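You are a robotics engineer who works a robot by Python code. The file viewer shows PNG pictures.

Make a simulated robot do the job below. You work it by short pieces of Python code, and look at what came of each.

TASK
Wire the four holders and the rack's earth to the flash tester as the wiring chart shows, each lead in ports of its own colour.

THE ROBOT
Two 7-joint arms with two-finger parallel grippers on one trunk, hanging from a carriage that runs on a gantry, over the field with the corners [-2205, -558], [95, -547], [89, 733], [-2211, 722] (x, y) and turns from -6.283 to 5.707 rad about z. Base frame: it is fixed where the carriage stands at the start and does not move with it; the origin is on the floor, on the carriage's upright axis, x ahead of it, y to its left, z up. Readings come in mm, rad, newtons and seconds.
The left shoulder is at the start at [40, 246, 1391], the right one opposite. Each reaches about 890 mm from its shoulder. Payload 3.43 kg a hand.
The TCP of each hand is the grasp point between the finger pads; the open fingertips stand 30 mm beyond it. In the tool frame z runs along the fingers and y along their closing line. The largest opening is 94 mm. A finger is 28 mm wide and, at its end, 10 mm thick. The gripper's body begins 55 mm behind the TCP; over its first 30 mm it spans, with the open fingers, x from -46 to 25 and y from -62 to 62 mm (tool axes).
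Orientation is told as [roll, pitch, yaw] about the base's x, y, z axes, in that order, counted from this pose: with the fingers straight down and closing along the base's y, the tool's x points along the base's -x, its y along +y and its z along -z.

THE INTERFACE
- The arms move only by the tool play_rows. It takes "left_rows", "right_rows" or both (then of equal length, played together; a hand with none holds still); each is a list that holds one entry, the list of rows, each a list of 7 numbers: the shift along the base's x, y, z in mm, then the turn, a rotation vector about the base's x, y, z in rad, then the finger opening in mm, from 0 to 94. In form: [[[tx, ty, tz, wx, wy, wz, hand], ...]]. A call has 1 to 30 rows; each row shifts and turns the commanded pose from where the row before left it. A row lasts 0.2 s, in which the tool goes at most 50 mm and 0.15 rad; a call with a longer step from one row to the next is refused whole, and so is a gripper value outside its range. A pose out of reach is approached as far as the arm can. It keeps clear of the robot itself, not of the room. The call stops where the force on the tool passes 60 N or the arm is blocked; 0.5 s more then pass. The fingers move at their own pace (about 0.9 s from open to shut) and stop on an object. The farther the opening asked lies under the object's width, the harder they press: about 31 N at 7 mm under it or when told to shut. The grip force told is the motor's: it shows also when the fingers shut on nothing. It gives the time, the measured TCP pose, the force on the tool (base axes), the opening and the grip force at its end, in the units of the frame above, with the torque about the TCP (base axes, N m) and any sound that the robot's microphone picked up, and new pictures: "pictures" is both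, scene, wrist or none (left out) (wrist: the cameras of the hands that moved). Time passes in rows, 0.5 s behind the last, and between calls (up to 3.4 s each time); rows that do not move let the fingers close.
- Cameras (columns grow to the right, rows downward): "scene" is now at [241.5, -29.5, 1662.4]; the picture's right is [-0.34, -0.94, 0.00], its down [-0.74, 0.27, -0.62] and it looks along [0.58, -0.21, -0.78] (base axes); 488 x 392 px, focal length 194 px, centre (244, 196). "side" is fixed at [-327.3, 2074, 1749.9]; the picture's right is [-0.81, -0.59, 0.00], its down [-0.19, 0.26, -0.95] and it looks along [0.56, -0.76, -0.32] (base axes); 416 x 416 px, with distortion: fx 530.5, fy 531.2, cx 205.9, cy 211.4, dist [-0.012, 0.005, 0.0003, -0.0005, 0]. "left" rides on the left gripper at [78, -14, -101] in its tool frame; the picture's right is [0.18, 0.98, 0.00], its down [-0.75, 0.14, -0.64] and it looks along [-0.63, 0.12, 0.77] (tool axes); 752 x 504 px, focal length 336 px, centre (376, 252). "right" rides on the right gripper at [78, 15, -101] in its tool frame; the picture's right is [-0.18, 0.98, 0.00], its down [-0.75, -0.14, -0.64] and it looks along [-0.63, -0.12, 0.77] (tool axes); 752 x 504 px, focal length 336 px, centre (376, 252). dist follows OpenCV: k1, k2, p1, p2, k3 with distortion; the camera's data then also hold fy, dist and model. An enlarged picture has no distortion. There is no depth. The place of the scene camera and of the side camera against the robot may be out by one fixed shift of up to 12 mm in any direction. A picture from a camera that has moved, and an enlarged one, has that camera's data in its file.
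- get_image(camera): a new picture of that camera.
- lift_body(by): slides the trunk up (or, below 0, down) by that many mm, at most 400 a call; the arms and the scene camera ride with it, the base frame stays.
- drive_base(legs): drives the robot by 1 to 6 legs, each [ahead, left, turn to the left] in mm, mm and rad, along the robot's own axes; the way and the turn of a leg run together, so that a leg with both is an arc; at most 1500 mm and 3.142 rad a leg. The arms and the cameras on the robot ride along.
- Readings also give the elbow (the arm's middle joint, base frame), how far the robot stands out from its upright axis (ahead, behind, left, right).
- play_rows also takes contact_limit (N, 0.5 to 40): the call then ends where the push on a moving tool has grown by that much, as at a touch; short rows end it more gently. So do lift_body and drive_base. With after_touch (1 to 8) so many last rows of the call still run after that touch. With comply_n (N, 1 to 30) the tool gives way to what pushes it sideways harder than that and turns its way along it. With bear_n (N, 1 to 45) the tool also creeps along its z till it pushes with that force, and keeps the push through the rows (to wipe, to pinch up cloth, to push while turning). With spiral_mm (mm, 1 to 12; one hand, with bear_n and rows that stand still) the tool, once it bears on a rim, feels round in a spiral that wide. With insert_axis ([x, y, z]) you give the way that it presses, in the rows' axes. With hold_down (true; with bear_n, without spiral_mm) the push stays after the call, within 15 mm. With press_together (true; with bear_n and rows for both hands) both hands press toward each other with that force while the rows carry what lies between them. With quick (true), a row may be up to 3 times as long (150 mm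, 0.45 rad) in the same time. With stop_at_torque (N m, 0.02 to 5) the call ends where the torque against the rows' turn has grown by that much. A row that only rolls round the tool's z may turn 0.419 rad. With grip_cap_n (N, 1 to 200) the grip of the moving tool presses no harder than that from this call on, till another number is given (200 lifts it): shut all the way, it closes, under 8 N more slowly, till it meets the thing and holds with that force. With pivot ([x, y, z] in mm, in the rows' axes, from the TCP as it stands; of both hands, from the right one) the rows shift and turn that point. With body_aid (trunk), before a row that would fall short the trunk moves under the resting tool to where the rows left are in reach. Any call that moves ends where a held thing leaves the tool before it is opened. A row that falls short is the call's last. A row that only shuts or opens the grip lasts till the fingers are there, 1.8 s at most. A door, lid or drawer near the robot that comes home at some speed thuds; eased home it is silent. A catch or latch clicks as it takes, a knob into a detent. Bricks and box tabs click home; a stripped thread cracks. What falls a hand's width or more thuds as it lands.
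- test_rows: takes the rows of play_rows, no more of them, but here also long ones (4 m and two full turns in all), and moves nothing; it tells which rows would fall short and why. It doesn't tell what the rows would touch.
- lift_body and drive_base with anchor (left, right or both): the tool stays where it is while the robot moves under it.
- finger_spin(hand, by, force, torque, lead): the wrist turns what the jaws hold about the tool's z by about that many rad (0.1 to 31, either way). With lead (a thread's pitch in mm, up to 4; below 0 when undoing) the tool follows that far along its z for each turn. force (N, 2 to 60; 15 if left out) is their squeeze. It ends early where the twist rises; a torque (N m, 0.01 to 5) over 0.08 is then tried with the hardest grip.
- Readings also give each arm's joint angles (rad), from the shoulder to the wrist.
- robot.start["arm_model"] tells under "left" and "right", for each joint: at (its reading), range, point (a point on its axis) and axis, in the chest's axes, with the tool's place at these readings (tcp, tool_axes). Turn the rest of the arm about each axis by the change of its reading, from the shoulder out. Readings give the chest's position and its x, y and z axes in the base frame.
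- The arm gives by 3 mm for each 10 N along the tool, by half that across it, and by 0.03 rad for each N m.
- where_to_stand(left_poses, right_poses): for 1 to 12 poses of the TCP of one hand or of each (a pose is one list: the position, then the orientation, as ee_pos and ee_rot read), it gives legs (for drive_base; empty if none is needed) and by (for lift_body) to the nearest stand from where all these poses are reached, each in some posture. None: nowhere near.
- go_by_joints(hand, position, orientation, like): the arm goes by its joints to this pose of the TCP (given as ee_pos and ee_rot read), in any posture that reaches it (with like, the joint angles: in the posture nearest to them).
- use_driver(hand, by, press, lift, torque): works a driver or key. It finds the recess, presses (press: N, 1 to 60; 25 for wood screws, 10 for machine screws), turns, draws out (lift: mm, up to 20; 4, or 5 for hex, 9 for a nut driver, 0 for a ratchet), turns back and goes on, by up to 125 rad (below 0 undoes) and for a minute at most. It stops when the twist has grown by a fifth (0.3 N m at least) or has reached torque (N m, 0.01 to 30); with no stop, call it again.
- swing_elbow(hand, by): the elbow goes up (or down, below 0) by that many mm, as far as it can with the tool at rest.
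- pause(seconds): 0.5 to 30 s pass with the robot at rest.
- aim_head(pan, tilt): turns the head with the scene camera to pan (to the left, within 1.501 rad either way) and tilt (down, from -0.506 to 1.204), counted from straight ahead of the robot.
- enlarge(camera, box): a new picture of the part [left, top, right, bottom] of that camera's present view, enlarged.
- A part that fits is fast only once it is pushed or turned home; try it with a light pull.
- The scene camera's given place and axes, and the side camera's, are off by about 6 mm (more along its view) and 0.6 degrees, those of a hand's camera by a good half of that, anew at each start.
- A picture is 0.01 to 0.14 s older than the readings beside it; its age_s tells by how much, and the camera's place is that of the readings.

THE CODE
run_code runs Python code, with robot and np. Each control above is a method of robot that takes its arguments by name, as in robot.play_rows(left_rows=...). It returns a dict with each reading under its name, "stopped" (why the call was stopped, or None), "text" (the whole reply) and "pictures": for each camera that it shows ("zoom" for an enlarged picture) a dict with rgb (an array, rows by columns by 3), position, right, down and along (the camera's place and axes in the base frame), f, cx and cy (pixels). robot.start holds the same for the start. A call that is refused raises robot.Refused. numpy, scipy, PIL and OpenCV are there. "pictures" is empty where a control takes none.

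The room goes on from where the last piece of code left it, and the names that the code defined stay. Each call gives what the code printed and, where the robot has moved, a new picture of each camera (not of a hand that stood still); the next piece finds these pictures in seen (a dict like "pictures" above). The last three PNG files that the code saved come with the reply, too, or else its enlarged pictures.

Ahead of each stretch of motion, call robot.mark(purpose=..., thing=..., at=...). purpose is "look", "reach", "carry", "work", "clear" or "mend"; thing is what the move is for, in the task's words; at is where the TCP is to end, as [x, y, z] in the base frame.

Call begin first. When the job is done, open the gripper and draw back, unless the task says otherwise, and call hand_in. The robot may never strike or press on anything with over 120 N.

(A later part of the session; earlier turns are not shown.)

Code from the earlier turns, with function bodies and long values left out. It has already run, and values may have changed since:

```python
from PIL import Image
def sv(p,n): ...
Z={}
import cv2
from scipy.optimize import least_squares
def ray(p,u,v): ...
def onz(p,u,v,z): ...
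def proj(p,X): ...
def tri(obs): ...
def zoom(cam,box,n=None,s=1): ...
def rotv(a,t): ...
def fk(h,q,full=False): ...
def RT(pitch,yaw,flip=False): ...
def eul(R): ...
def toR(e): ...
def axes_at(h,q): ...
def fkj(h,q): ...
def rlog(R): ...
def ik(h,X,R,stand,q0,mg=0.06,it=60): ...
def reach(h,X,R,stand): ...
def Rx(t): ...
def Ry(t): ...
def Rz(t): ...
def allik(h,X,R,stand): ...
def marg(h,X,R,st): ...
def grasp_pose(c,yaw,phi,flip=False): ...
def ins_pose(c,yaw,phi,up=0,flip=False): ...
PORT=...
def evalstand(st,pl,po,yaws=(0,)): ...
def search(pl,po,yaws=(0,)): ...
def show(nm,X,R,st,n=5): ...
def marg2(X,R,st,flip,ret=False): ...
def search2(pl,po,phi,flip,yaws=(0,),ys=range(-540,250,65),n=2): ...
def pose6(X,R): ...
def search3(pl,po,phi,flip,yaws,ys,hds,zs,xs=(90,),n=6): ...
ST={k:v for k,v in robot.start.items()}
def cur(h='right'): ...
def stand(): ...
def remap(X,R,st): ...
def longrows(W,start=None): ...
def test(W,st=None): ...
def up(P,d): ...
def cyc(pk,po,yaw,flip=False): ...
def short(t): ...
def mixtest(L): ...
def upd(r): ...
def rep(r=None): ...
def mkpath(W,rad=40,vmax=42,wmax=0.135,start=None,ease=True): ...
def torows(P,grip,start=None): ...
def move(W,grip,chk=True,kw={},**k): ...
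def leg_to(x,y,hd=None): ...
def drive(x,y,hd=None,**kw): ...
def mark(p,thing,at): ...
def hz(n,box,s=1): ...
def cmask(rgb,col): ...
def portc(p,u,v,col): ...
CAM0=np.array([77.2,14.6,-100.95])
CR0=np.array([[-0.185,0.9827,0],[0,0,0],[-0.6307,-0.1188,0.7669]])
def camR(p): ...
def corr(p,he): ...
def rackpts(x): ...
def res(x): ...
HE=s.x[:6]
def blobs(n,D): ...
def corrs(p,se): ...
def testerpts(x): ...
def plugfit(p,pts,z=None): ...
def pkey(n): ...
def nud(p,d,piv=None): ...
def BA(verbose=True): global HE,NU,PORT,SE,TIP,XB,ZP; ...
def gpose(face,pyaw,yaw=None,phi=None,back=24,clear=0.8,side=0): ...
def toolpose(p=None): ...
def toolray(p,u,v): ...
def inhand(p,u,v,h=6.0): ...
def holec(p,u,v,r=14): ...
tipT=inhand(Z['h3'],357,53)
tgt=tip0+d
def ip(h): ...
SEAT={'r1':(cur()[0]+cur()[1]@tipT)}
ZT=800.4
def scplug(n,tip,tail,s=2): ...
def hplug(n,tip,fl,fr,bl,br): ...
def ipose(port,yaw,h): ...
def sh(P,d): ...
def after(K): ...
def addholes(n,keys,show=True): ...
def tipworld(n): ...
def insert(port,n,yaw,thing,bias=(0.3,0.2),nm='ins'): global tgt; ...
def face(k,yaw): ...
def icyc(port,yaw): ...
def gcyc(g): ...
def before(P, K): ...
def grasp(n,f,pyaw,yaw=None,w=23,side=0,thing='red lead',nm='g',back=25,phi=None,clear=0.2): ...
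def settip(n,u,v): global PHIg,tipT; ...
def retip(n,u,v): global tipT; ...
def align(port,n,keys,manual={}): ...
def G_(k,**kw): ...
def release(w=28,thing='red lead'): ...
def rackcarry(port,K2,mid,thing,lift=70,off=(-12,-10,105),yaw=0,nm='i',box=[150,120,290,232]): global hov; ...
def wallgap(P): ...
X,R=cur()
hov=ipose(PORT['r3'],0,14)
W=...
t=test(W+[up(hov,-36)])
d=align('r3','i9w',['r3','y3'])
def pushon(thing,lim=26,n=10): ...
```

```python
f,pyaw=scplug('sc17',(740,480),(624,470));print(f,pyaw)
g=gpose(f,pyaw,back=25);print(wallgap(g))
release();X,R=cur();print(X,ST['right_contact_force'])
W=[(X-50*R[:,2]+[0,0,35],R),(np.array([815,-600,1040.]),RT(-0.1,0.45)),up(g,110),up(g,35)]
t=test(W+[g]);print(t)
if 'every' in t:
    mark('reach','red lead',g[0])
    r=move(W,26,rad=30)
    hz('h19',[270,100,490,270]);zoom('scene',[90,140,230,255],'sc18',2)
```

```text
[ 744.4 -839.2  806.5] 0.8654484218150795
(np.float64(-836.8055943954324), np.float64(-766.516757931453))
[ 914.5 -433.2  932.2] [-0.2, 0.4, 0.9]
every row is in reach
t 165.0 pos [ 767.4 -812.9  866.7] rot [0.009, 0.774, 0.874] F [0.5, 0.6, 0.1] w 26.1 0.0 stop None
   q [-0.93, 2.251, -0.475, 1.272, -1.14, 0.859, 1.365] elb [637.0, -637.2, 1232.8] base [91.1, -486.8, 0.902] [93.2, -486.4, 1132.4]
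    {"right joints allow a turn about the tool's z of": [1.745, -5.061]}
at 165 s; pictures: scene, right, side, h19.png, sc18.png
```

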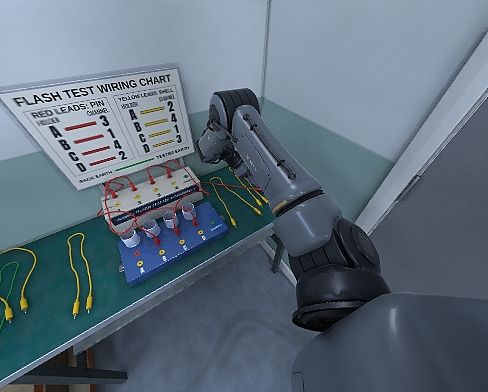

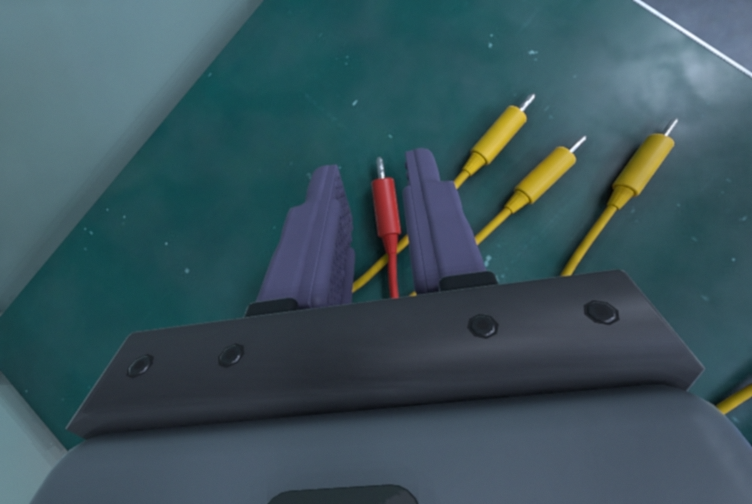

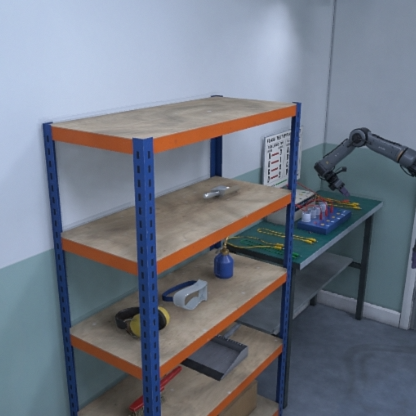

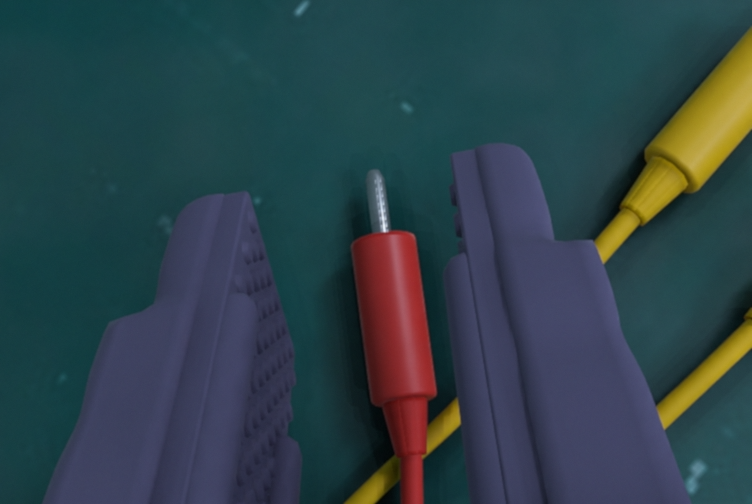

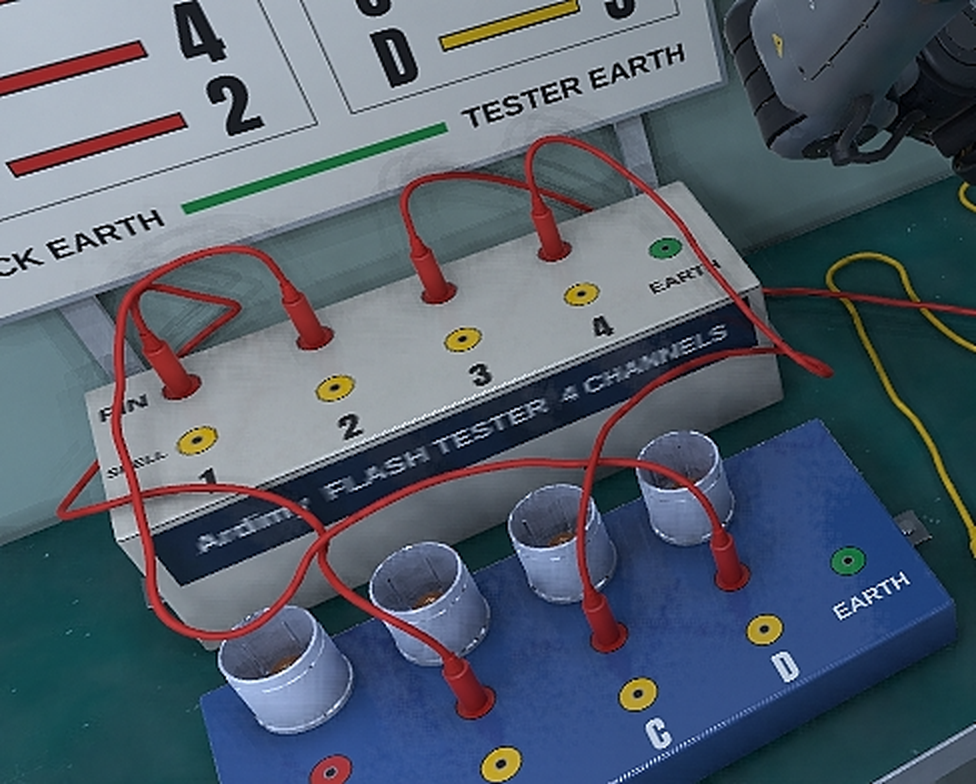

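```python
def release(w=28,thing='red lead'):
    X,R=cur();mark('clear',thing,X);F=ST['right_contact_force'];rows=[]
    if F[2]>6: rows.append([0,0,float(min(11,F[2]*0.47)),0,0,0,0])
    rows.append([0,0,0,0,0,0,w]);r=upd(robot.play_rows(right_rows=[rows]));return r
f,pyaw=hplug('h19',(374,169),(351,243),(416,236),(371,401),(436,396))
p=corr(Z['h19'],HE);ca=np.array([onz(p,u,v,ZT+2) for u,v in [(355,500),(395,468),(440,428),(605,245),(630,218)]])
Rp=Rz(pyaw);print(((ca-f)@Rp)[:,:2])
cab=np.concatenate([np.linspace(ca[i],ca[i+1],20) for i in range(4)])
axp=f+np.outer(np.linspace(0,30,16),Rp[:,0])
def fdist(P,w,pts):
    X,R=P;l=(pts-X)@R;o=[]
    for s in(-1,1):
        lo=np.array([-14,w/2,-40]);hi=np.array([14,w/2+10,30]);q=l*[1,s,1]
        o.append(np.linalg.norm(np.maximum(0,np.maximum(lo-q,q-hi)),axis=1).min())
    return min(o)
res=[]
for dy in np.arange(-0.5,0.51,0.1):
  for side in range(-10,3):
    for w in (18,22,26,30,34):
      for back in (23,24):
        g=gpose(f,pyaw,pyaw+dy,back=back,side=side,clear=0.8)
        dp=min(fdist(up(g,z),w,axp) for z in (0,3,6,9))-6
        res.append((min(fdist(g,w,cab)-2,dp-0.8),round(dy,1),side,w,back,round(dp,1)))
res.sort(reverse=True)
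for r_ in res[:8]: print(np.round(r_,1))
```

```text
pin 13.4 body 29.7 dia 12.0 yaw 0.852 [ 743.6 -839.6  806.5]
[[ 46.7 -11.6]
 [ 41.7  -3.5]
 [ 35.5   5.7]
 [  6.2  39.8]
 [  2.   44.9]]
[ 2.8  0.5  1.  30.  23.   4.2]
[ 2.8  0.5 -1.  34.  23.   4.2]
[ 2.8  0.5  0.  34.  23.   5. ]
[ 2.8  0.5  2.  30.  23.   3.7]
[ 2.6  0.5  0.  30.  23.   3.4]
[ 2.6  0.5 -2.  34.  23.   3.4]
[ 2.6 -0.5  2.  34.  24.   3.4]
[ 2.6  0.5  1.  34.  23.   5.8]
at 165 s; pictures: none, as the robot has not moved
```

```python
res=[]
for dy in (0.15,0.2,0.25,0.3,0.35,0.4):
  bb=[]
  for side in range(-3,3):
    for w in (20,22,24,26,28):
        g=gpose(f,pyaw,pyaw+dy,back=23.5,side=side,clear=0.5)
        dp=min(fdist(up(g,z),w,axp) for z in (0,3,6,9))-6
        bb.append((min(min(fdist(g,ww,cab) for ww in (w,16,12))-2,dp-1.2),dy,side,w,dp))
  print(np.round(max(bb),2).tolist());res.append(max(bb))
ch=next((r_ for r_ in res if r_[0]>1.2),res[-1]);print(ch)
g=gpose(f,pyaw,pyaw+ch[1],back=23.5,side=ch[2]);t=test([g]);print(t)
if 'every' in t: grasp('h19',f,pyaw,pyaw+ch[1],w=ch[3],side=ch[2],back=23.5,clear=0.4,nm='h20')
```

```text
[-0.23, 0.15, -3.0, 22.0, 0.97]
[-0.25, 0.2, -1.0, 20.0, 1.52]
[0.25, 0.25, -1.0, 22.0, 2.0]
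[0.36, 0.3, -2.0, 26.0, 2.41]
[0.85, 0.35, -2.0, 28.0, 2.77]
[1.33, 0.4, 0.0, 26.0, 3.01]
(np.float64(1.3271192600758641), 0.4, 0, 26, np.float64(3.0053111305776614))
every row is in reach
t 167.1 pos [ 762.6 -810.6  832.8] rot [0.002, 0.768, 1.256] F [-0.5, 0.5, 0.0] w 26.1 0.1 stop None
   q [-0.829, 2.253, -0.473, 1.534, -1.016, 0.457, 1.342] elb [629.1, -647.2, 1252.8] base [91.1, -486.7, 0.902] [93.2, -486.3, 1132.4]
    {"right joints allow a turn about the tool's z of": [1.745, -4.712]}
corner [ 759.2 -820.8  801.5]
t 167.8 pos [ 762.5 -810.6  832.7] rot [0.002, 0.768, 1.256] F [1.1, -1.0, 0.5] w 10.5 31.3 stop None
   q [-0.829, 2.253, -0.471, 1.534, -1.016, 0.457, 1.342] elb [628.4, -642.4, 1249.1] base [91.1, -486.7, 0.902] [93.2, -486.4, 1132.4]
    {'left_mean force': [0.07, -0.08, -0.03], 'right_mean force': [-0.32, -0.04, 0.48], "right joints allow a turn about the tool's z of": [1.745, -4.712]}
corner [ 759.6 -821.5  802.1]
at 168 s; pictures: scene, right, side, h20.png
```

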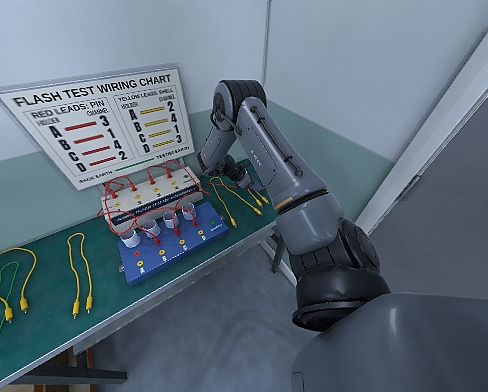

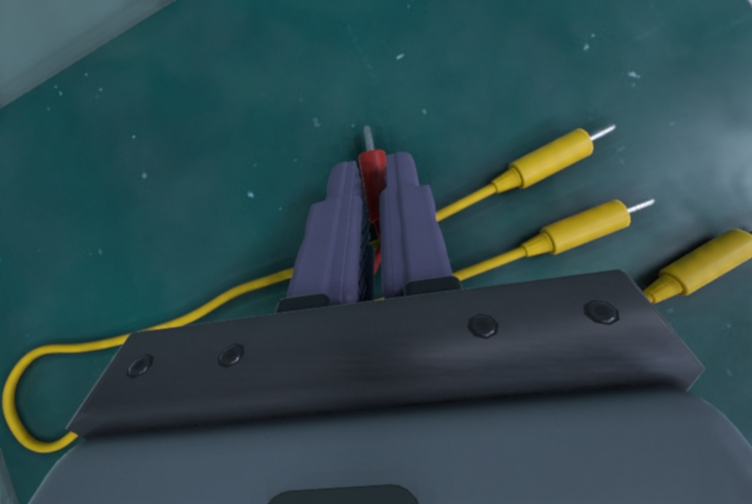

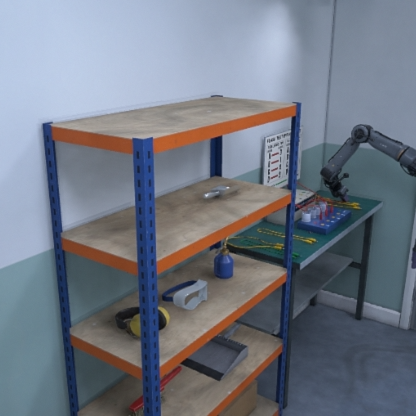

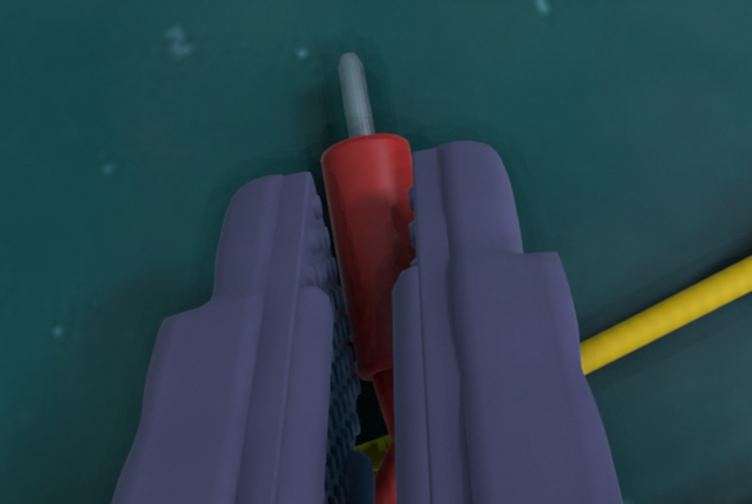

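```python
from scipy import ndimage as ndi
def outline(n,col):
    im=Z[n]['rgb'].astype(float);r,g,b=im[...,0],im[...,1],im[...,2]
    sc={'r':r-g,'y':(r+g)/2-b,'g':g-(r+b)/2-0.6*np.maximum(b-r,0)}[col]
    return ndi.gaussian_filter(sc,0.8)
def fitplug(n,col,tip,dv=0,show=False):
    S=outline(n,col);u0,v0=tip
    ins=np.median(S[v0+100:v0+130,u0+5:u0+30]);pts=[]
    c=np.array([u0+17,v0+135.])
    for a in np.radians(np.arange(-125,32,3.)):
        d=np.array([np.sin(a),-np.cos(a)]);t=np.arange(20,95,0.25);P=c+np.outer(t,d);val=ndi.map_coordinates(S,[P[:,1],P[:,0]],order=1)
        out=np.median(val[-30:]);i=np.nonzero(val<out+0.4*(np.median(val[:40])-out))[0]
        if len(i) and i[0]>5: pts.append(P[i[0]])
    pts=np.array(pts);pts=pts[(np.abs(pts[:,0]-u0-14)>14)|(pts[:,1]>c[1])]
    p=Z[n];T=camR(p)@CR0;X=p['position']-T@CAM0;q=corr(p,HE);th=np.linspace(0,2*np.pi,72,endpoint=False)
    def model(x):
        a=RT(x[3],0).T@Rz(x[4])@[-1.,0,0];e1=np.cross(a,[0,1,0]);e1/=np.linalg.norm(e1);e2=np.cross(a,e1)
        ring=np.outer(np.cos(th),e1)+np.outer(np.sin(th),e2);F=x[:3]
        P=np.r_[F+5.6*ring,F-0.5*a+6*ring,F-29.5*a+6*ring];H=cv2.convexHull(proj(q,X+P@T.T).astype(np.float32))
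        return H,proj(q,X+T@(F+13.7*a)),a
    def f(x):
        H,t,a=model(x);return np.r_[[cv2.pointPolygonTest(H,(float(u),float(v)),True) for u,v in pts],(t-tip)*1.0,(x[:3]-[8.5,0,43.6])/[3,0.5,3]]
    s=least_squares(f,[8.5,0.1,43.6,0.77,0.01],diff_step=None,x_scale=[1,1,1,.05,.05],loss='soft_l1',jac=lambda x:np.array([(f(x+e)-f(x-e))/(2*e.sum()) for e in np.diag([.05,.05,.05,.005,.005])]).T)
    H,t,a=model(s.x);print(n,'face',s.x[:3],'phi %.3f yaw %.3f'%tuple(s.x[3:]),'tip',s.x[:3]+13.7*a,'rms %.2f'%s.fun.std(),len(pts))
    if show:
        im=cv2.resize(Z[n]['rgb'],None,fx=3,fy=3,interpolation=cv2.INTER_CUBIC);cv2.polylines(im,[np.round(H*3+1).astype(np.int32)],True,(255,255,255),1)
        for u,v in pts: cv2.circle(im,(int(u*3+1),int(v*3+1)),2,(0,255,255),-1)
        Image.fromarray(im[(v0-20)*3:(v0+200)*3,(u0-100)*3:(u0+130)*3]).save('fit.png')
    return s.x
for n,t in (('h3',(357,53)),('h5',(362,69)),('h7',(358,54)),('h9',(353,68)),('h11',(358,55)),('h16',(357,62)),('h18',(351,43))): fitplug(n,'r',t)
fitplug('h20','r',(349,52),show=True);
```

```text
h3 face [ 7.4 -0.5 47.3] phi 0.695 yaw 0.007 tip [17.9 -0.6 56. ] rms 1.05 42
h5 face [ 5.1 -0.2 47.6] phi 0.724 yaw -0.002 tip [15.4 -0.1 56.7] rms 0.69 43
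h7 face [ 7.7 -0.2 46.4] phi 0.736 yaw 0.007 tip [17.9 -0.3 55.6] rms 0.72 43
h9 face [ 6.7 -0.6 44.6] phi 0.752 yaw 0.017 tip [16.7 -0.8 54. ] rms 0.42 43
h11 face [ 7.3 -0.2 47.1] phi 0.733 yaw -0.002 tip [17.5 -0.1 56.3] rms 0.54 43
h16 face [ 6.8 -0.3 46. ] phi 0.736 yaw 0.001 tip [17.  -0.3 55.1] rms 0.52 43
h18 face [ 9.5 -0.4 45.9] phi 0.735 yaw 0.009 tip [19.6 -0.6 55.1] rms 0.45 43
h20 face [ 8.9 -0.6 44.9] phi 0.766 yaw 0.038 tip [18.7 -1.2 54.4] rms 0.68 43
at 168 s; pictures: fit.png
```

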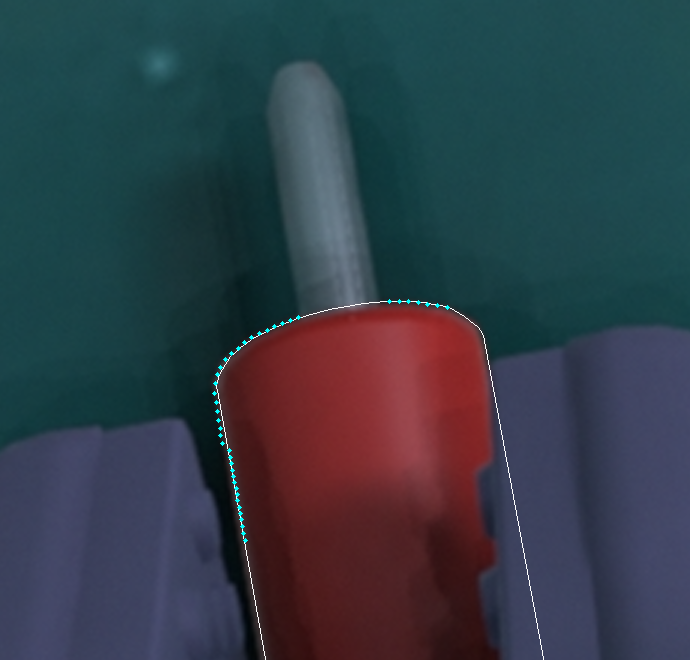

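```python
ims=[cv2.resize(Z[n]['rgb'][330:420,340:410],None,fx=5,fy=5,interpolation=cv2.INTER_CUBIC) for n in ('h7','h18','h20')]
im=np.clip(np.concatenate(ims,1).astype(float)*2.2,0,255).astype(np.uint8);Image.fromarray(im).save('tmp.png')
p=Z['h20'];T=camR(p)@CR0;X=p['position']-T@CAM0;q=corr(p,HE)
for ph_ in (0.768,0.80,0.83,0.86):
    a=RT(ph_,0).T@[-1.,0,0];u=RT(ph_,0).T@[0,0,1.];F=np.array([8.9,-0.3,44.0])
    print(ph_,[proj(q,X+T@v) for v in (F+13.7*a,F+6*u,F-29.7*a+6*u)])
```

```text
0.768 [array([353. ,  52.6]), array([360.4, 135.7]), array([393.1, 364.8])]
0.8 [array([353.5,  54.1]), array([360.2, 134.2]), array([391.9, 362. ])]
0.83 [array([354. ,  55.6]), array([360.1, 132.9]), array([390.8, 359.1])]
0.86 [array([354.5,  57.1]), array([359.9, 131.5]), array([389.7, 355.9])]
at 168 s; pictures: tmp.png
```

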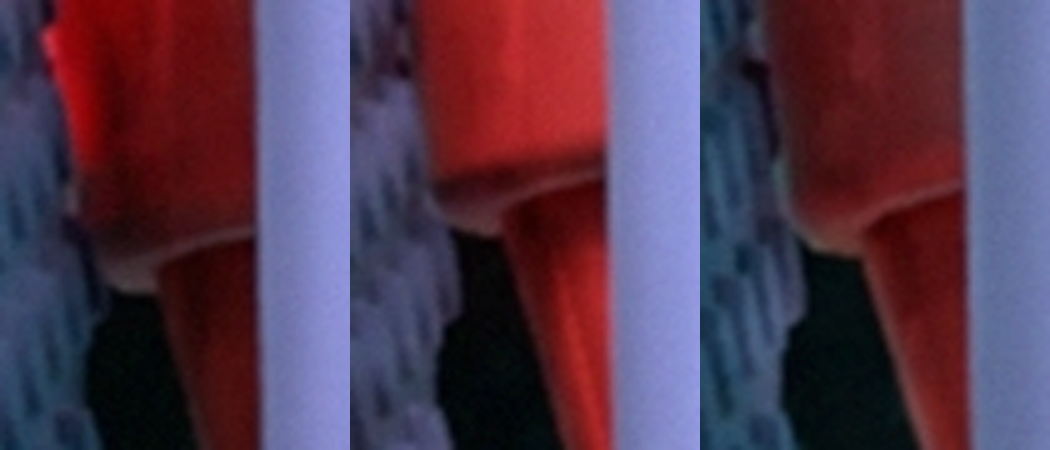

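```python
X,R=toolpose(Z['h20']);h=ZP-(X+R@[-14,0,30])[2]-0.4
o,d=toolray(Z['h20'],349,52);upv=R.T@[0,0,1.];tipT=o+d*(h-(o-[-14,0,30])@upv)/(d@upv);PHIg=eul(R)[1]+0.04;print(tipT,PHIg)
X,R=cur();hov=ipose(PORT['rA'],0,14);z0=stand()[2]
for K2,dz in (([-100,-100,z0,0.9],280),([-100,-60,z0,0.9],280),([-60,-60,z0,0.8],280)):
    pre=before(sh(hov,[-20,-20,dz]),K2);W=[(X+[0,0,70],R),(np.array([760,-790,1040.]),RT(0.25,0.7)),pre]
    t=mixtest([(p,stand()) for p in W]+[(p,K2) for p in [up(hov,80),hov,up(hov,-38),sh(hov,[-32,0,20])]]);print(K2,pre[0],t)
```

```text
[18.3 -1.  55.5] 0.8079136143445638
[-100, -100, 1132.4, 0.9] [ 856.4 -703.3 1181.8] ok
[-100, -60, 1132.4, 0.9] [ 856.4 -743.3 1181.8] ok
[-60, -60, 1132.4, 0.8] [ 838.5 -669.9 1181.8] ok
at 168 s; pictures: scene, side
```

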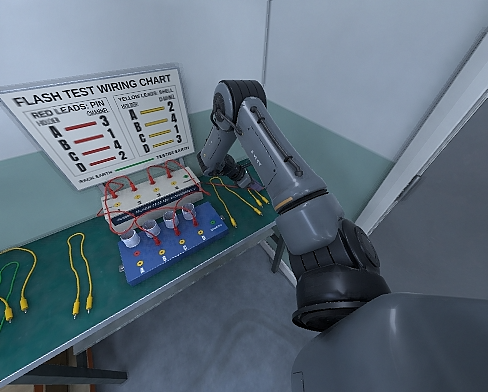

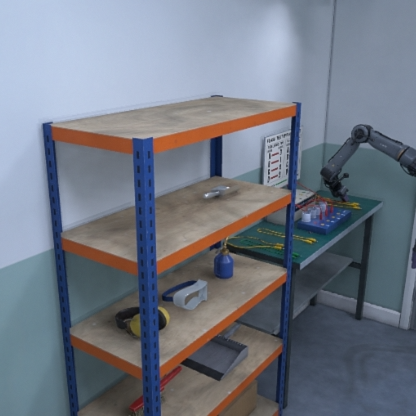

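```python
K2=[-100,-130,z0,0.9];pre=before(sh(hov,[-20,-20,280]),K2);W=[(X+[3,6,70],R),(np.array([790,-750,1030.]),RT(0.25,0.7)),pre]
t=mixtest([(p,stand()) for p in W]+[(p,K2) for p in [up(hov,80),hov,up(hov,-38),sh(hov,[-32,0,20])]]);print(pre[0],t)
if t=='ok':
    mark('carry','red lead',up(hov,-28)[0])
    r=move(W,0,rad=35)
    zoom('scene',[90,90,250,255],'sc19',2)
    if np.linalg.norm(ST['right_contact_force'])<4:
        r=drive(K2[0],K2[1],K2[3]);zoom('scene',[140,80,280,210],'sc20',2)
```

```text
[ 856.3 -673.3 1181.8] ok
t 171.8 pos [ 857.2 -674.  1181.8] rot [0.002, -0.764, -0.003] F [0.8, 0.2, -0.6] w 10.4 31.2 stop None
   q [0.621, 2.3, -0.468, 1.808, -1.152, 0.058, 2.477] elb [454.4, -847.3, 1324.3] base [91.1, -486.8, 0.902] [93.1, -486.4, 1132.2]
    {"right joints allow a turn about the tool's z of": [0.524, -5.585]}
t 174.7 pos [ 663.1 -316.6 1181.9] rot [0.003, -0.764, -0.008] F [0.3, 0.3, 0.0] w 10.4 31.3 stop None
   q [0.621, 2.3, -0.468, 1.808, -1.152, 0.059, 2.475] elb [259.0, -491.9, 1321.5] base [-99.6, -126.7, 0.904] [-100.1, -126.8, 1133.2]
at 175 s; pictures: scene, right, left, side, sc19.png, sc20.png
```

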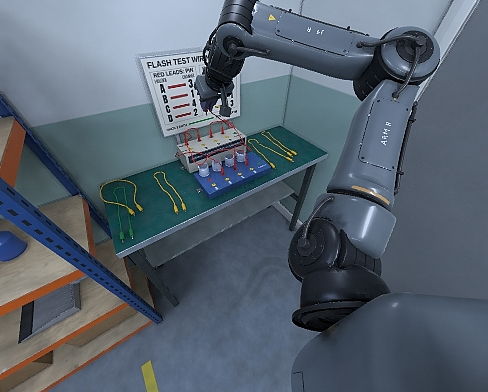

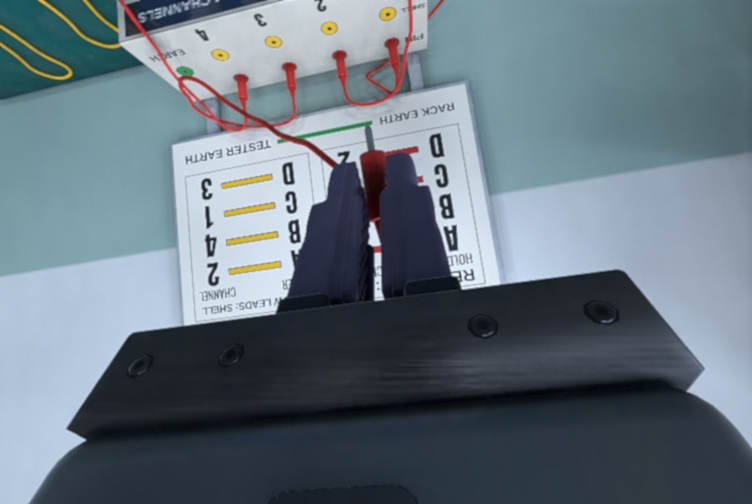

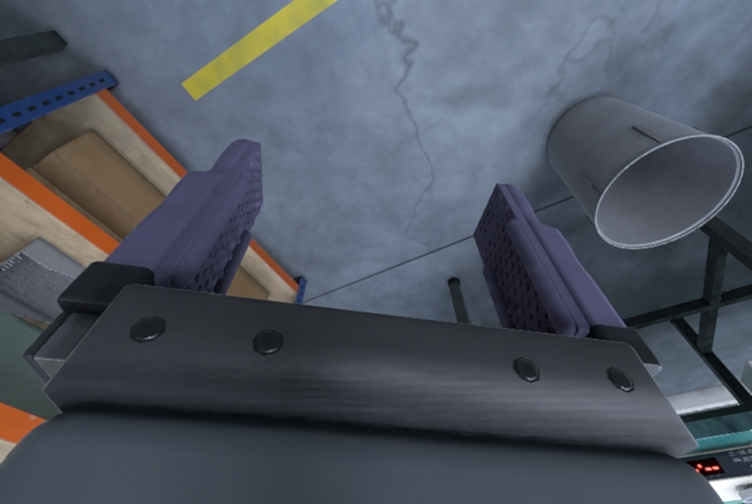

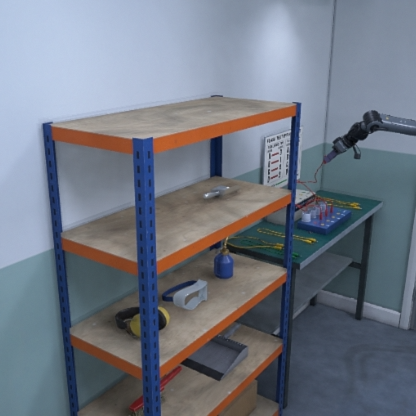

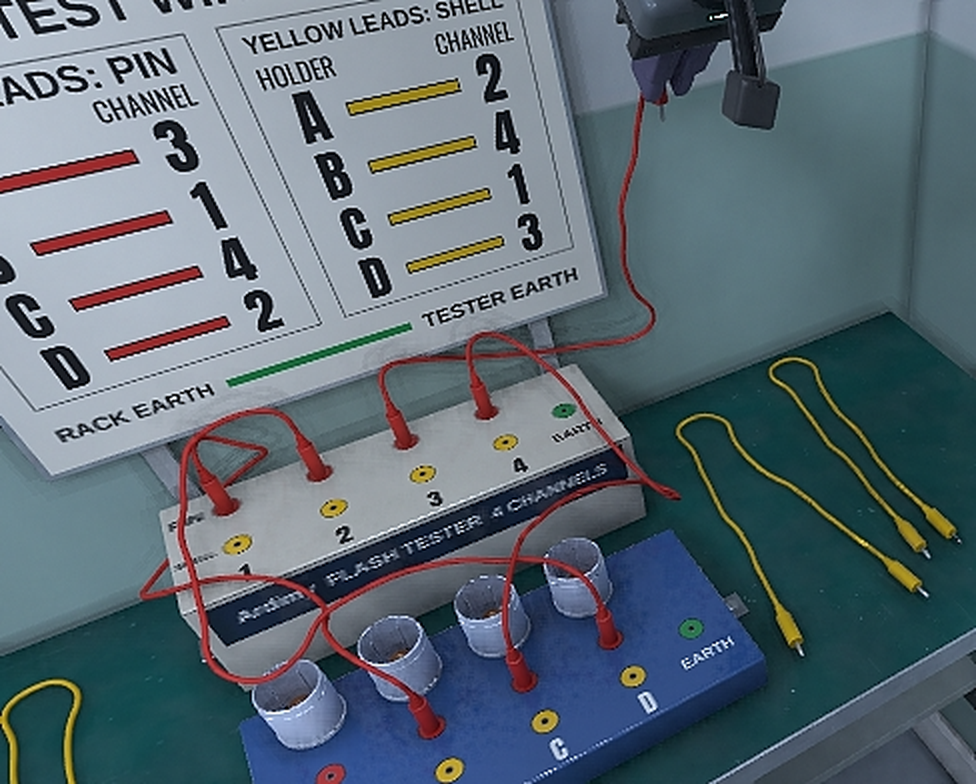

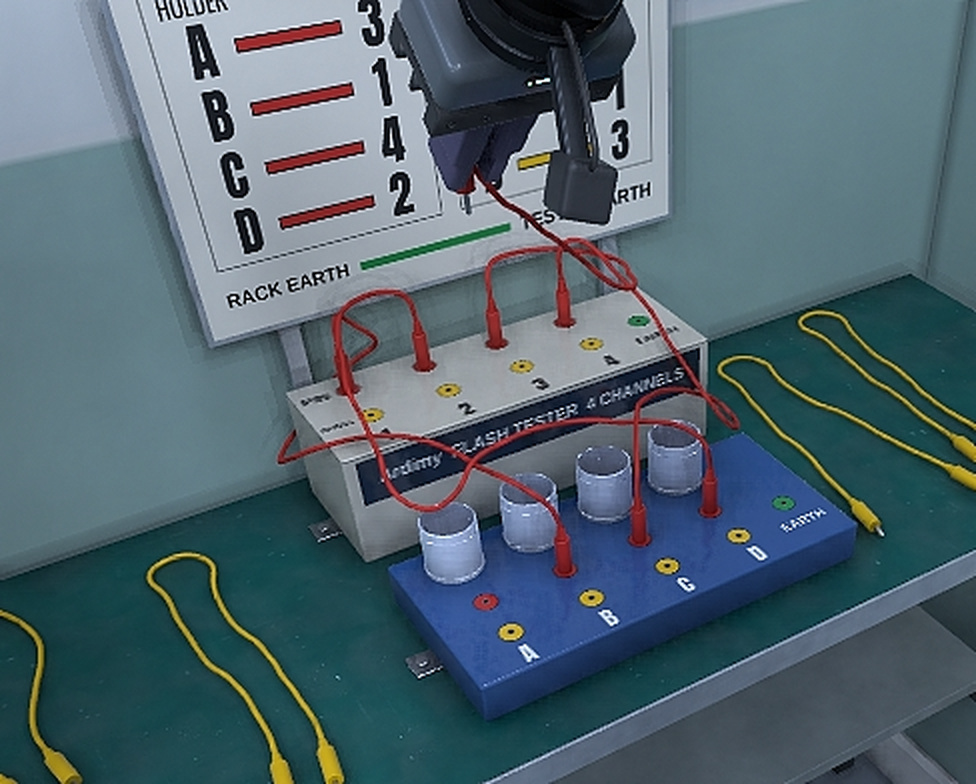

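```python
mark('carry','red lead',up(hov,-28)[0])
r=move([up(hov,70),hov],0,rad=25,vmax=36)
hz('i10',[300,30,450,180]);hz('i10w',[150,0,550,268]);zoom('scene',[160,110,280,210],'sc21',2);
```

```text
t 176.8 pos [ 685.1 -298.9  904.1] rot [0.001, -0.763, 0.002] F [-0.1, -0.4, -0.1] w 10.4 30.6 stop None
   q [0.66, 1.993, -1.101, 1.915, -0.632, -0.435, 2.459] elb [331.2, -494.1, 1231.7] base [-99.7, -126.4, 0.904] [-100.8, -127.7, 1132.6]
    {"right joints allow a turn about the tool's z of": [0.524, -5.934]}
at 177 s; pictures: scene, right, side, i10.png, i10w.png, sc21.png
```

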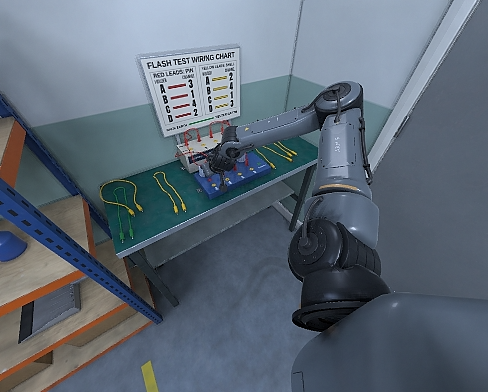

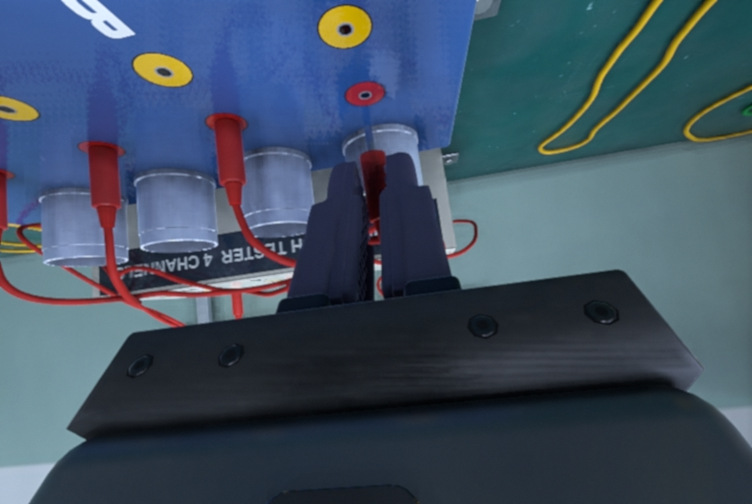

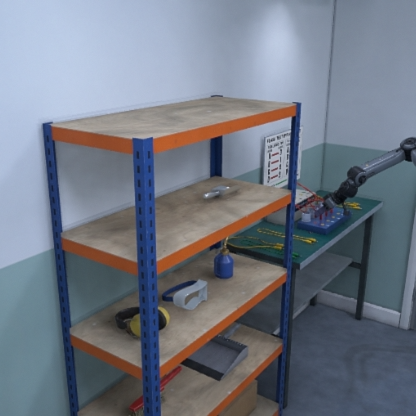

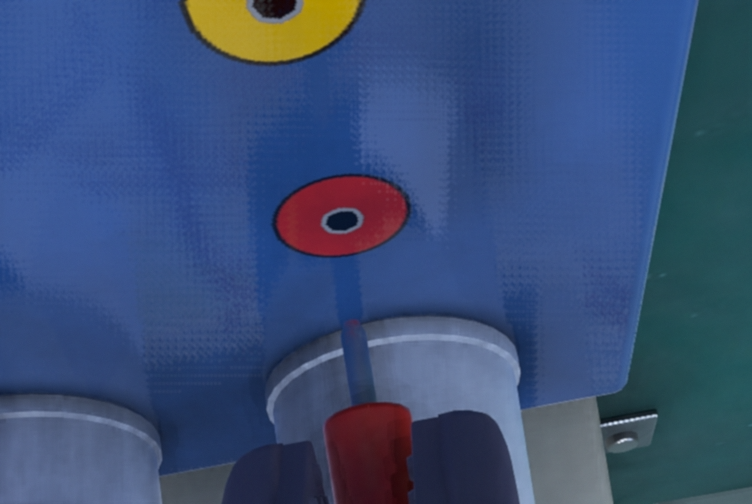

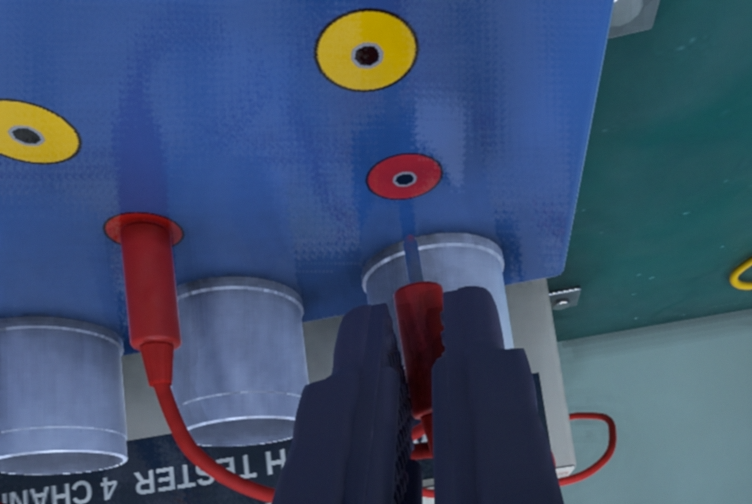

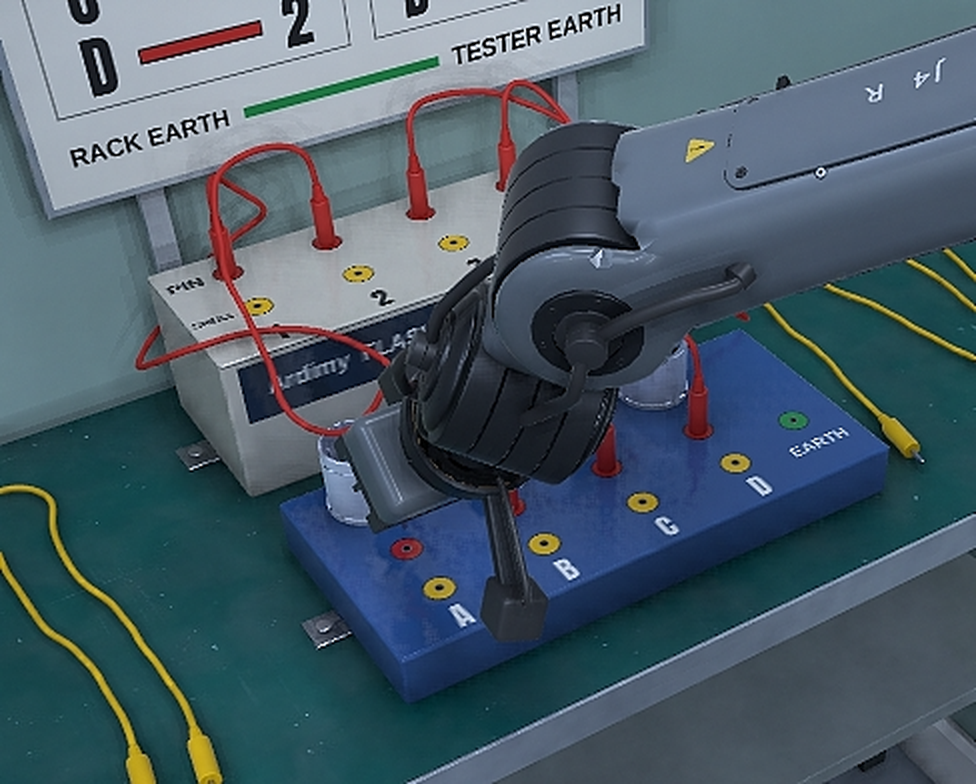

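```python
def insert(port,n,yaw,thing,bias=(0,0),nm='ins',lim=23):
    global tgt
    X,R=cur();Xe,Re=toolpose(Z[n]);Rt=RT(PHIg-np.pi/2,yaw)@Re.T@R
    d=PORT[port]-tipworld(n)+[bias[0],bias[1],0];tgt=X+R@tipT+d;h0=-d[2]
    hs=[h for h in (31,26,21,16,11,7) if h<h0-2.5]+[4,2,0,-2,-4,-6,-8,-10,-12,-14,-16,-18,-20,-21.5,-23,-24.5,-26,-27.5]
    P=[(tgt+[0,0,h]-Rt@tipT,Rt) for h in hs]
    mark('work',thing,tgt+[0,0,-14]-Rt@tipT)
    r=upd(robot.play_rows(right_rows=[torows(P,0)],contact_limit=lim));rep()
    X,R=cur();print('tip-port',X+R@tipT-tgt,'heard',r.get('heard'));SEAT[port]=X+R@tipT
    hz(nm,[310,100,430,190]);return r
retip('i10',352,320)
d=align('rA','i10w',['rA','yA'])
if np.linalg.norm(d[:2])<3: r=insert('rA','i10w',0,'red lead')
```

```text
tip shift [0.02, 0.42, 0.02]
i10w rA [404.5 177.9] off mm [ 1.3 -0.3]
i10w yA [366.9  54. ] off mm [ 1.3 -0.3]
nu [-0.  -1.   0.  -0.4 -0.  -0.7] res [-0.  0. -0. -0.] d [ -0.1   0.7 -14.7]
t 181.5 pos [ 683.8 -298.4  873.3] rot [-0.01, -0.782, 0.004] F [0.7, -1.7, 0.8] w 10.4 30.8 stop stopped in row 20 (right hand): the force on the tool changed by as much as was asked; the commanded pose now lies on the row's line, as far along as the tool got
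   q [0.637, 1.95, -1.157, 1.904, -0.553, -0.501, 2.445] elb [341.0, -488.2, 1220.2] base [-99.7, -126.4, 0.904] [-100.3, -128.2, 1132.3]
tip-port [ -0.2  -0.8 -15.6] heard snap
at 182 s; pictures: scene, right, side, ins.png
```

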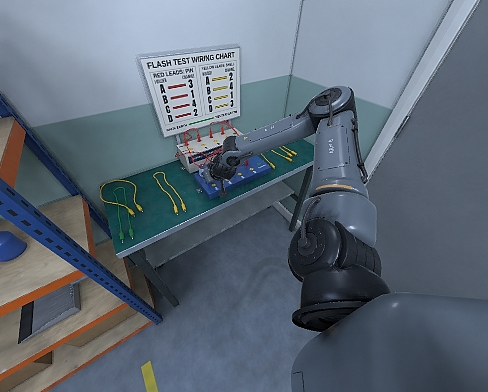

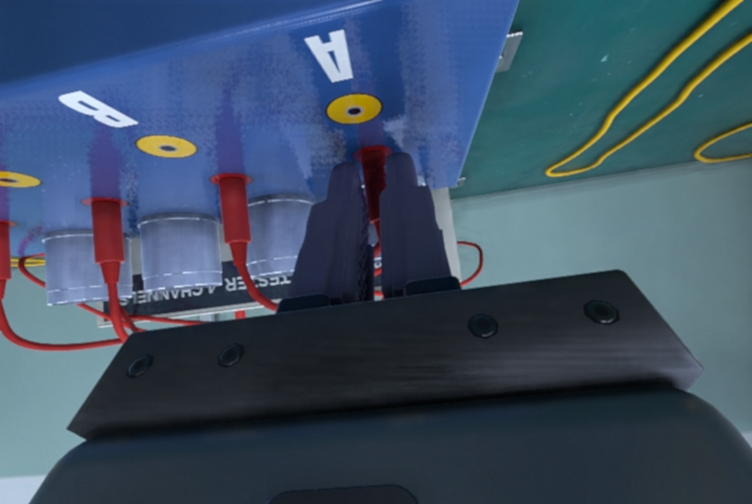

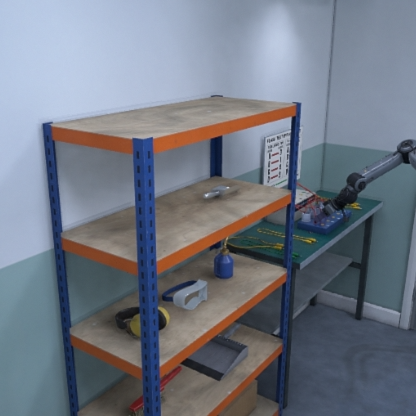

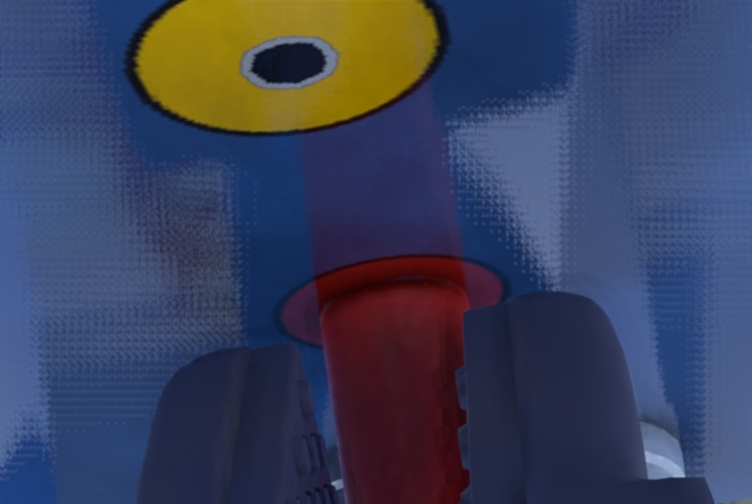

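```python
z0=stand()[2];K=[30,-60,z0,1.05]
gb=gpose(face('Y2b',-0.17),-0.17,back=25);hv=up(gb,55);pre=before(hv,K)
release();X,R=cur();ret=(X-45*R[:,2]+[0,0,22],R)
mid=(np.array([600,-290,950.]),RT(-0.1,-0.15))
t=mixtest([(p,stand()) for p in (ret,mid,pre)]+[(p,K) for p in [gb,up(gb,70)]+icyc('y1',0)+gcyc(gpose(face('Y2a',-0.17),-0.6,back=25))]);print(t,pre[0])
if t=='ok':
    mark('reach','yellow lead',gb[0])
    r=move([ret,mid,pre],25,rad=35)
    zoom('scene',[165,110,265,195],'sc22',2);zoom('side',[285,175,355,235],'x3',2)
    r=drive(K[0],K[1],K[3])
    hz('h21',[270,100,490,270])
```

```text
ok [ 517.  -309.3  887.5]
t 185.6 pos [ 516.  -309.5  887.9] rot [0.003, 0.765, -0.32] F [0.2, -0.4, -0.9] w 24.7 0.1 stop None
   q [-0.496, 2.073, -0.45, 1.389, -1.199, 1.302, 2.429] elb [414.7, -359.7, 1251.1] base [-99.7, -126.4, 0.904] [-100.7, -127.6, 1132.8]
    {"right joints allow a turn about the tool's z of": [0.698, -6.283]}
t 187.3 pos [ 665.4 -154.   888.5] rot [0.0, 0.765, -0.174] F [-0.1, 0.2, -0.6] w 24.7 0.0 stop None
   q [-0.494, 2.073, -0.452, 1.389, -1.199, 1.299, 2.429] elb [571.0, -219.5, 1253.2] base [28.8, -63.0, 1.044] [28.8, -62.7, 1132.9]
at 187 s; pictures: scene, right, left, side, sc22.png, x3.png, h21.png
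```

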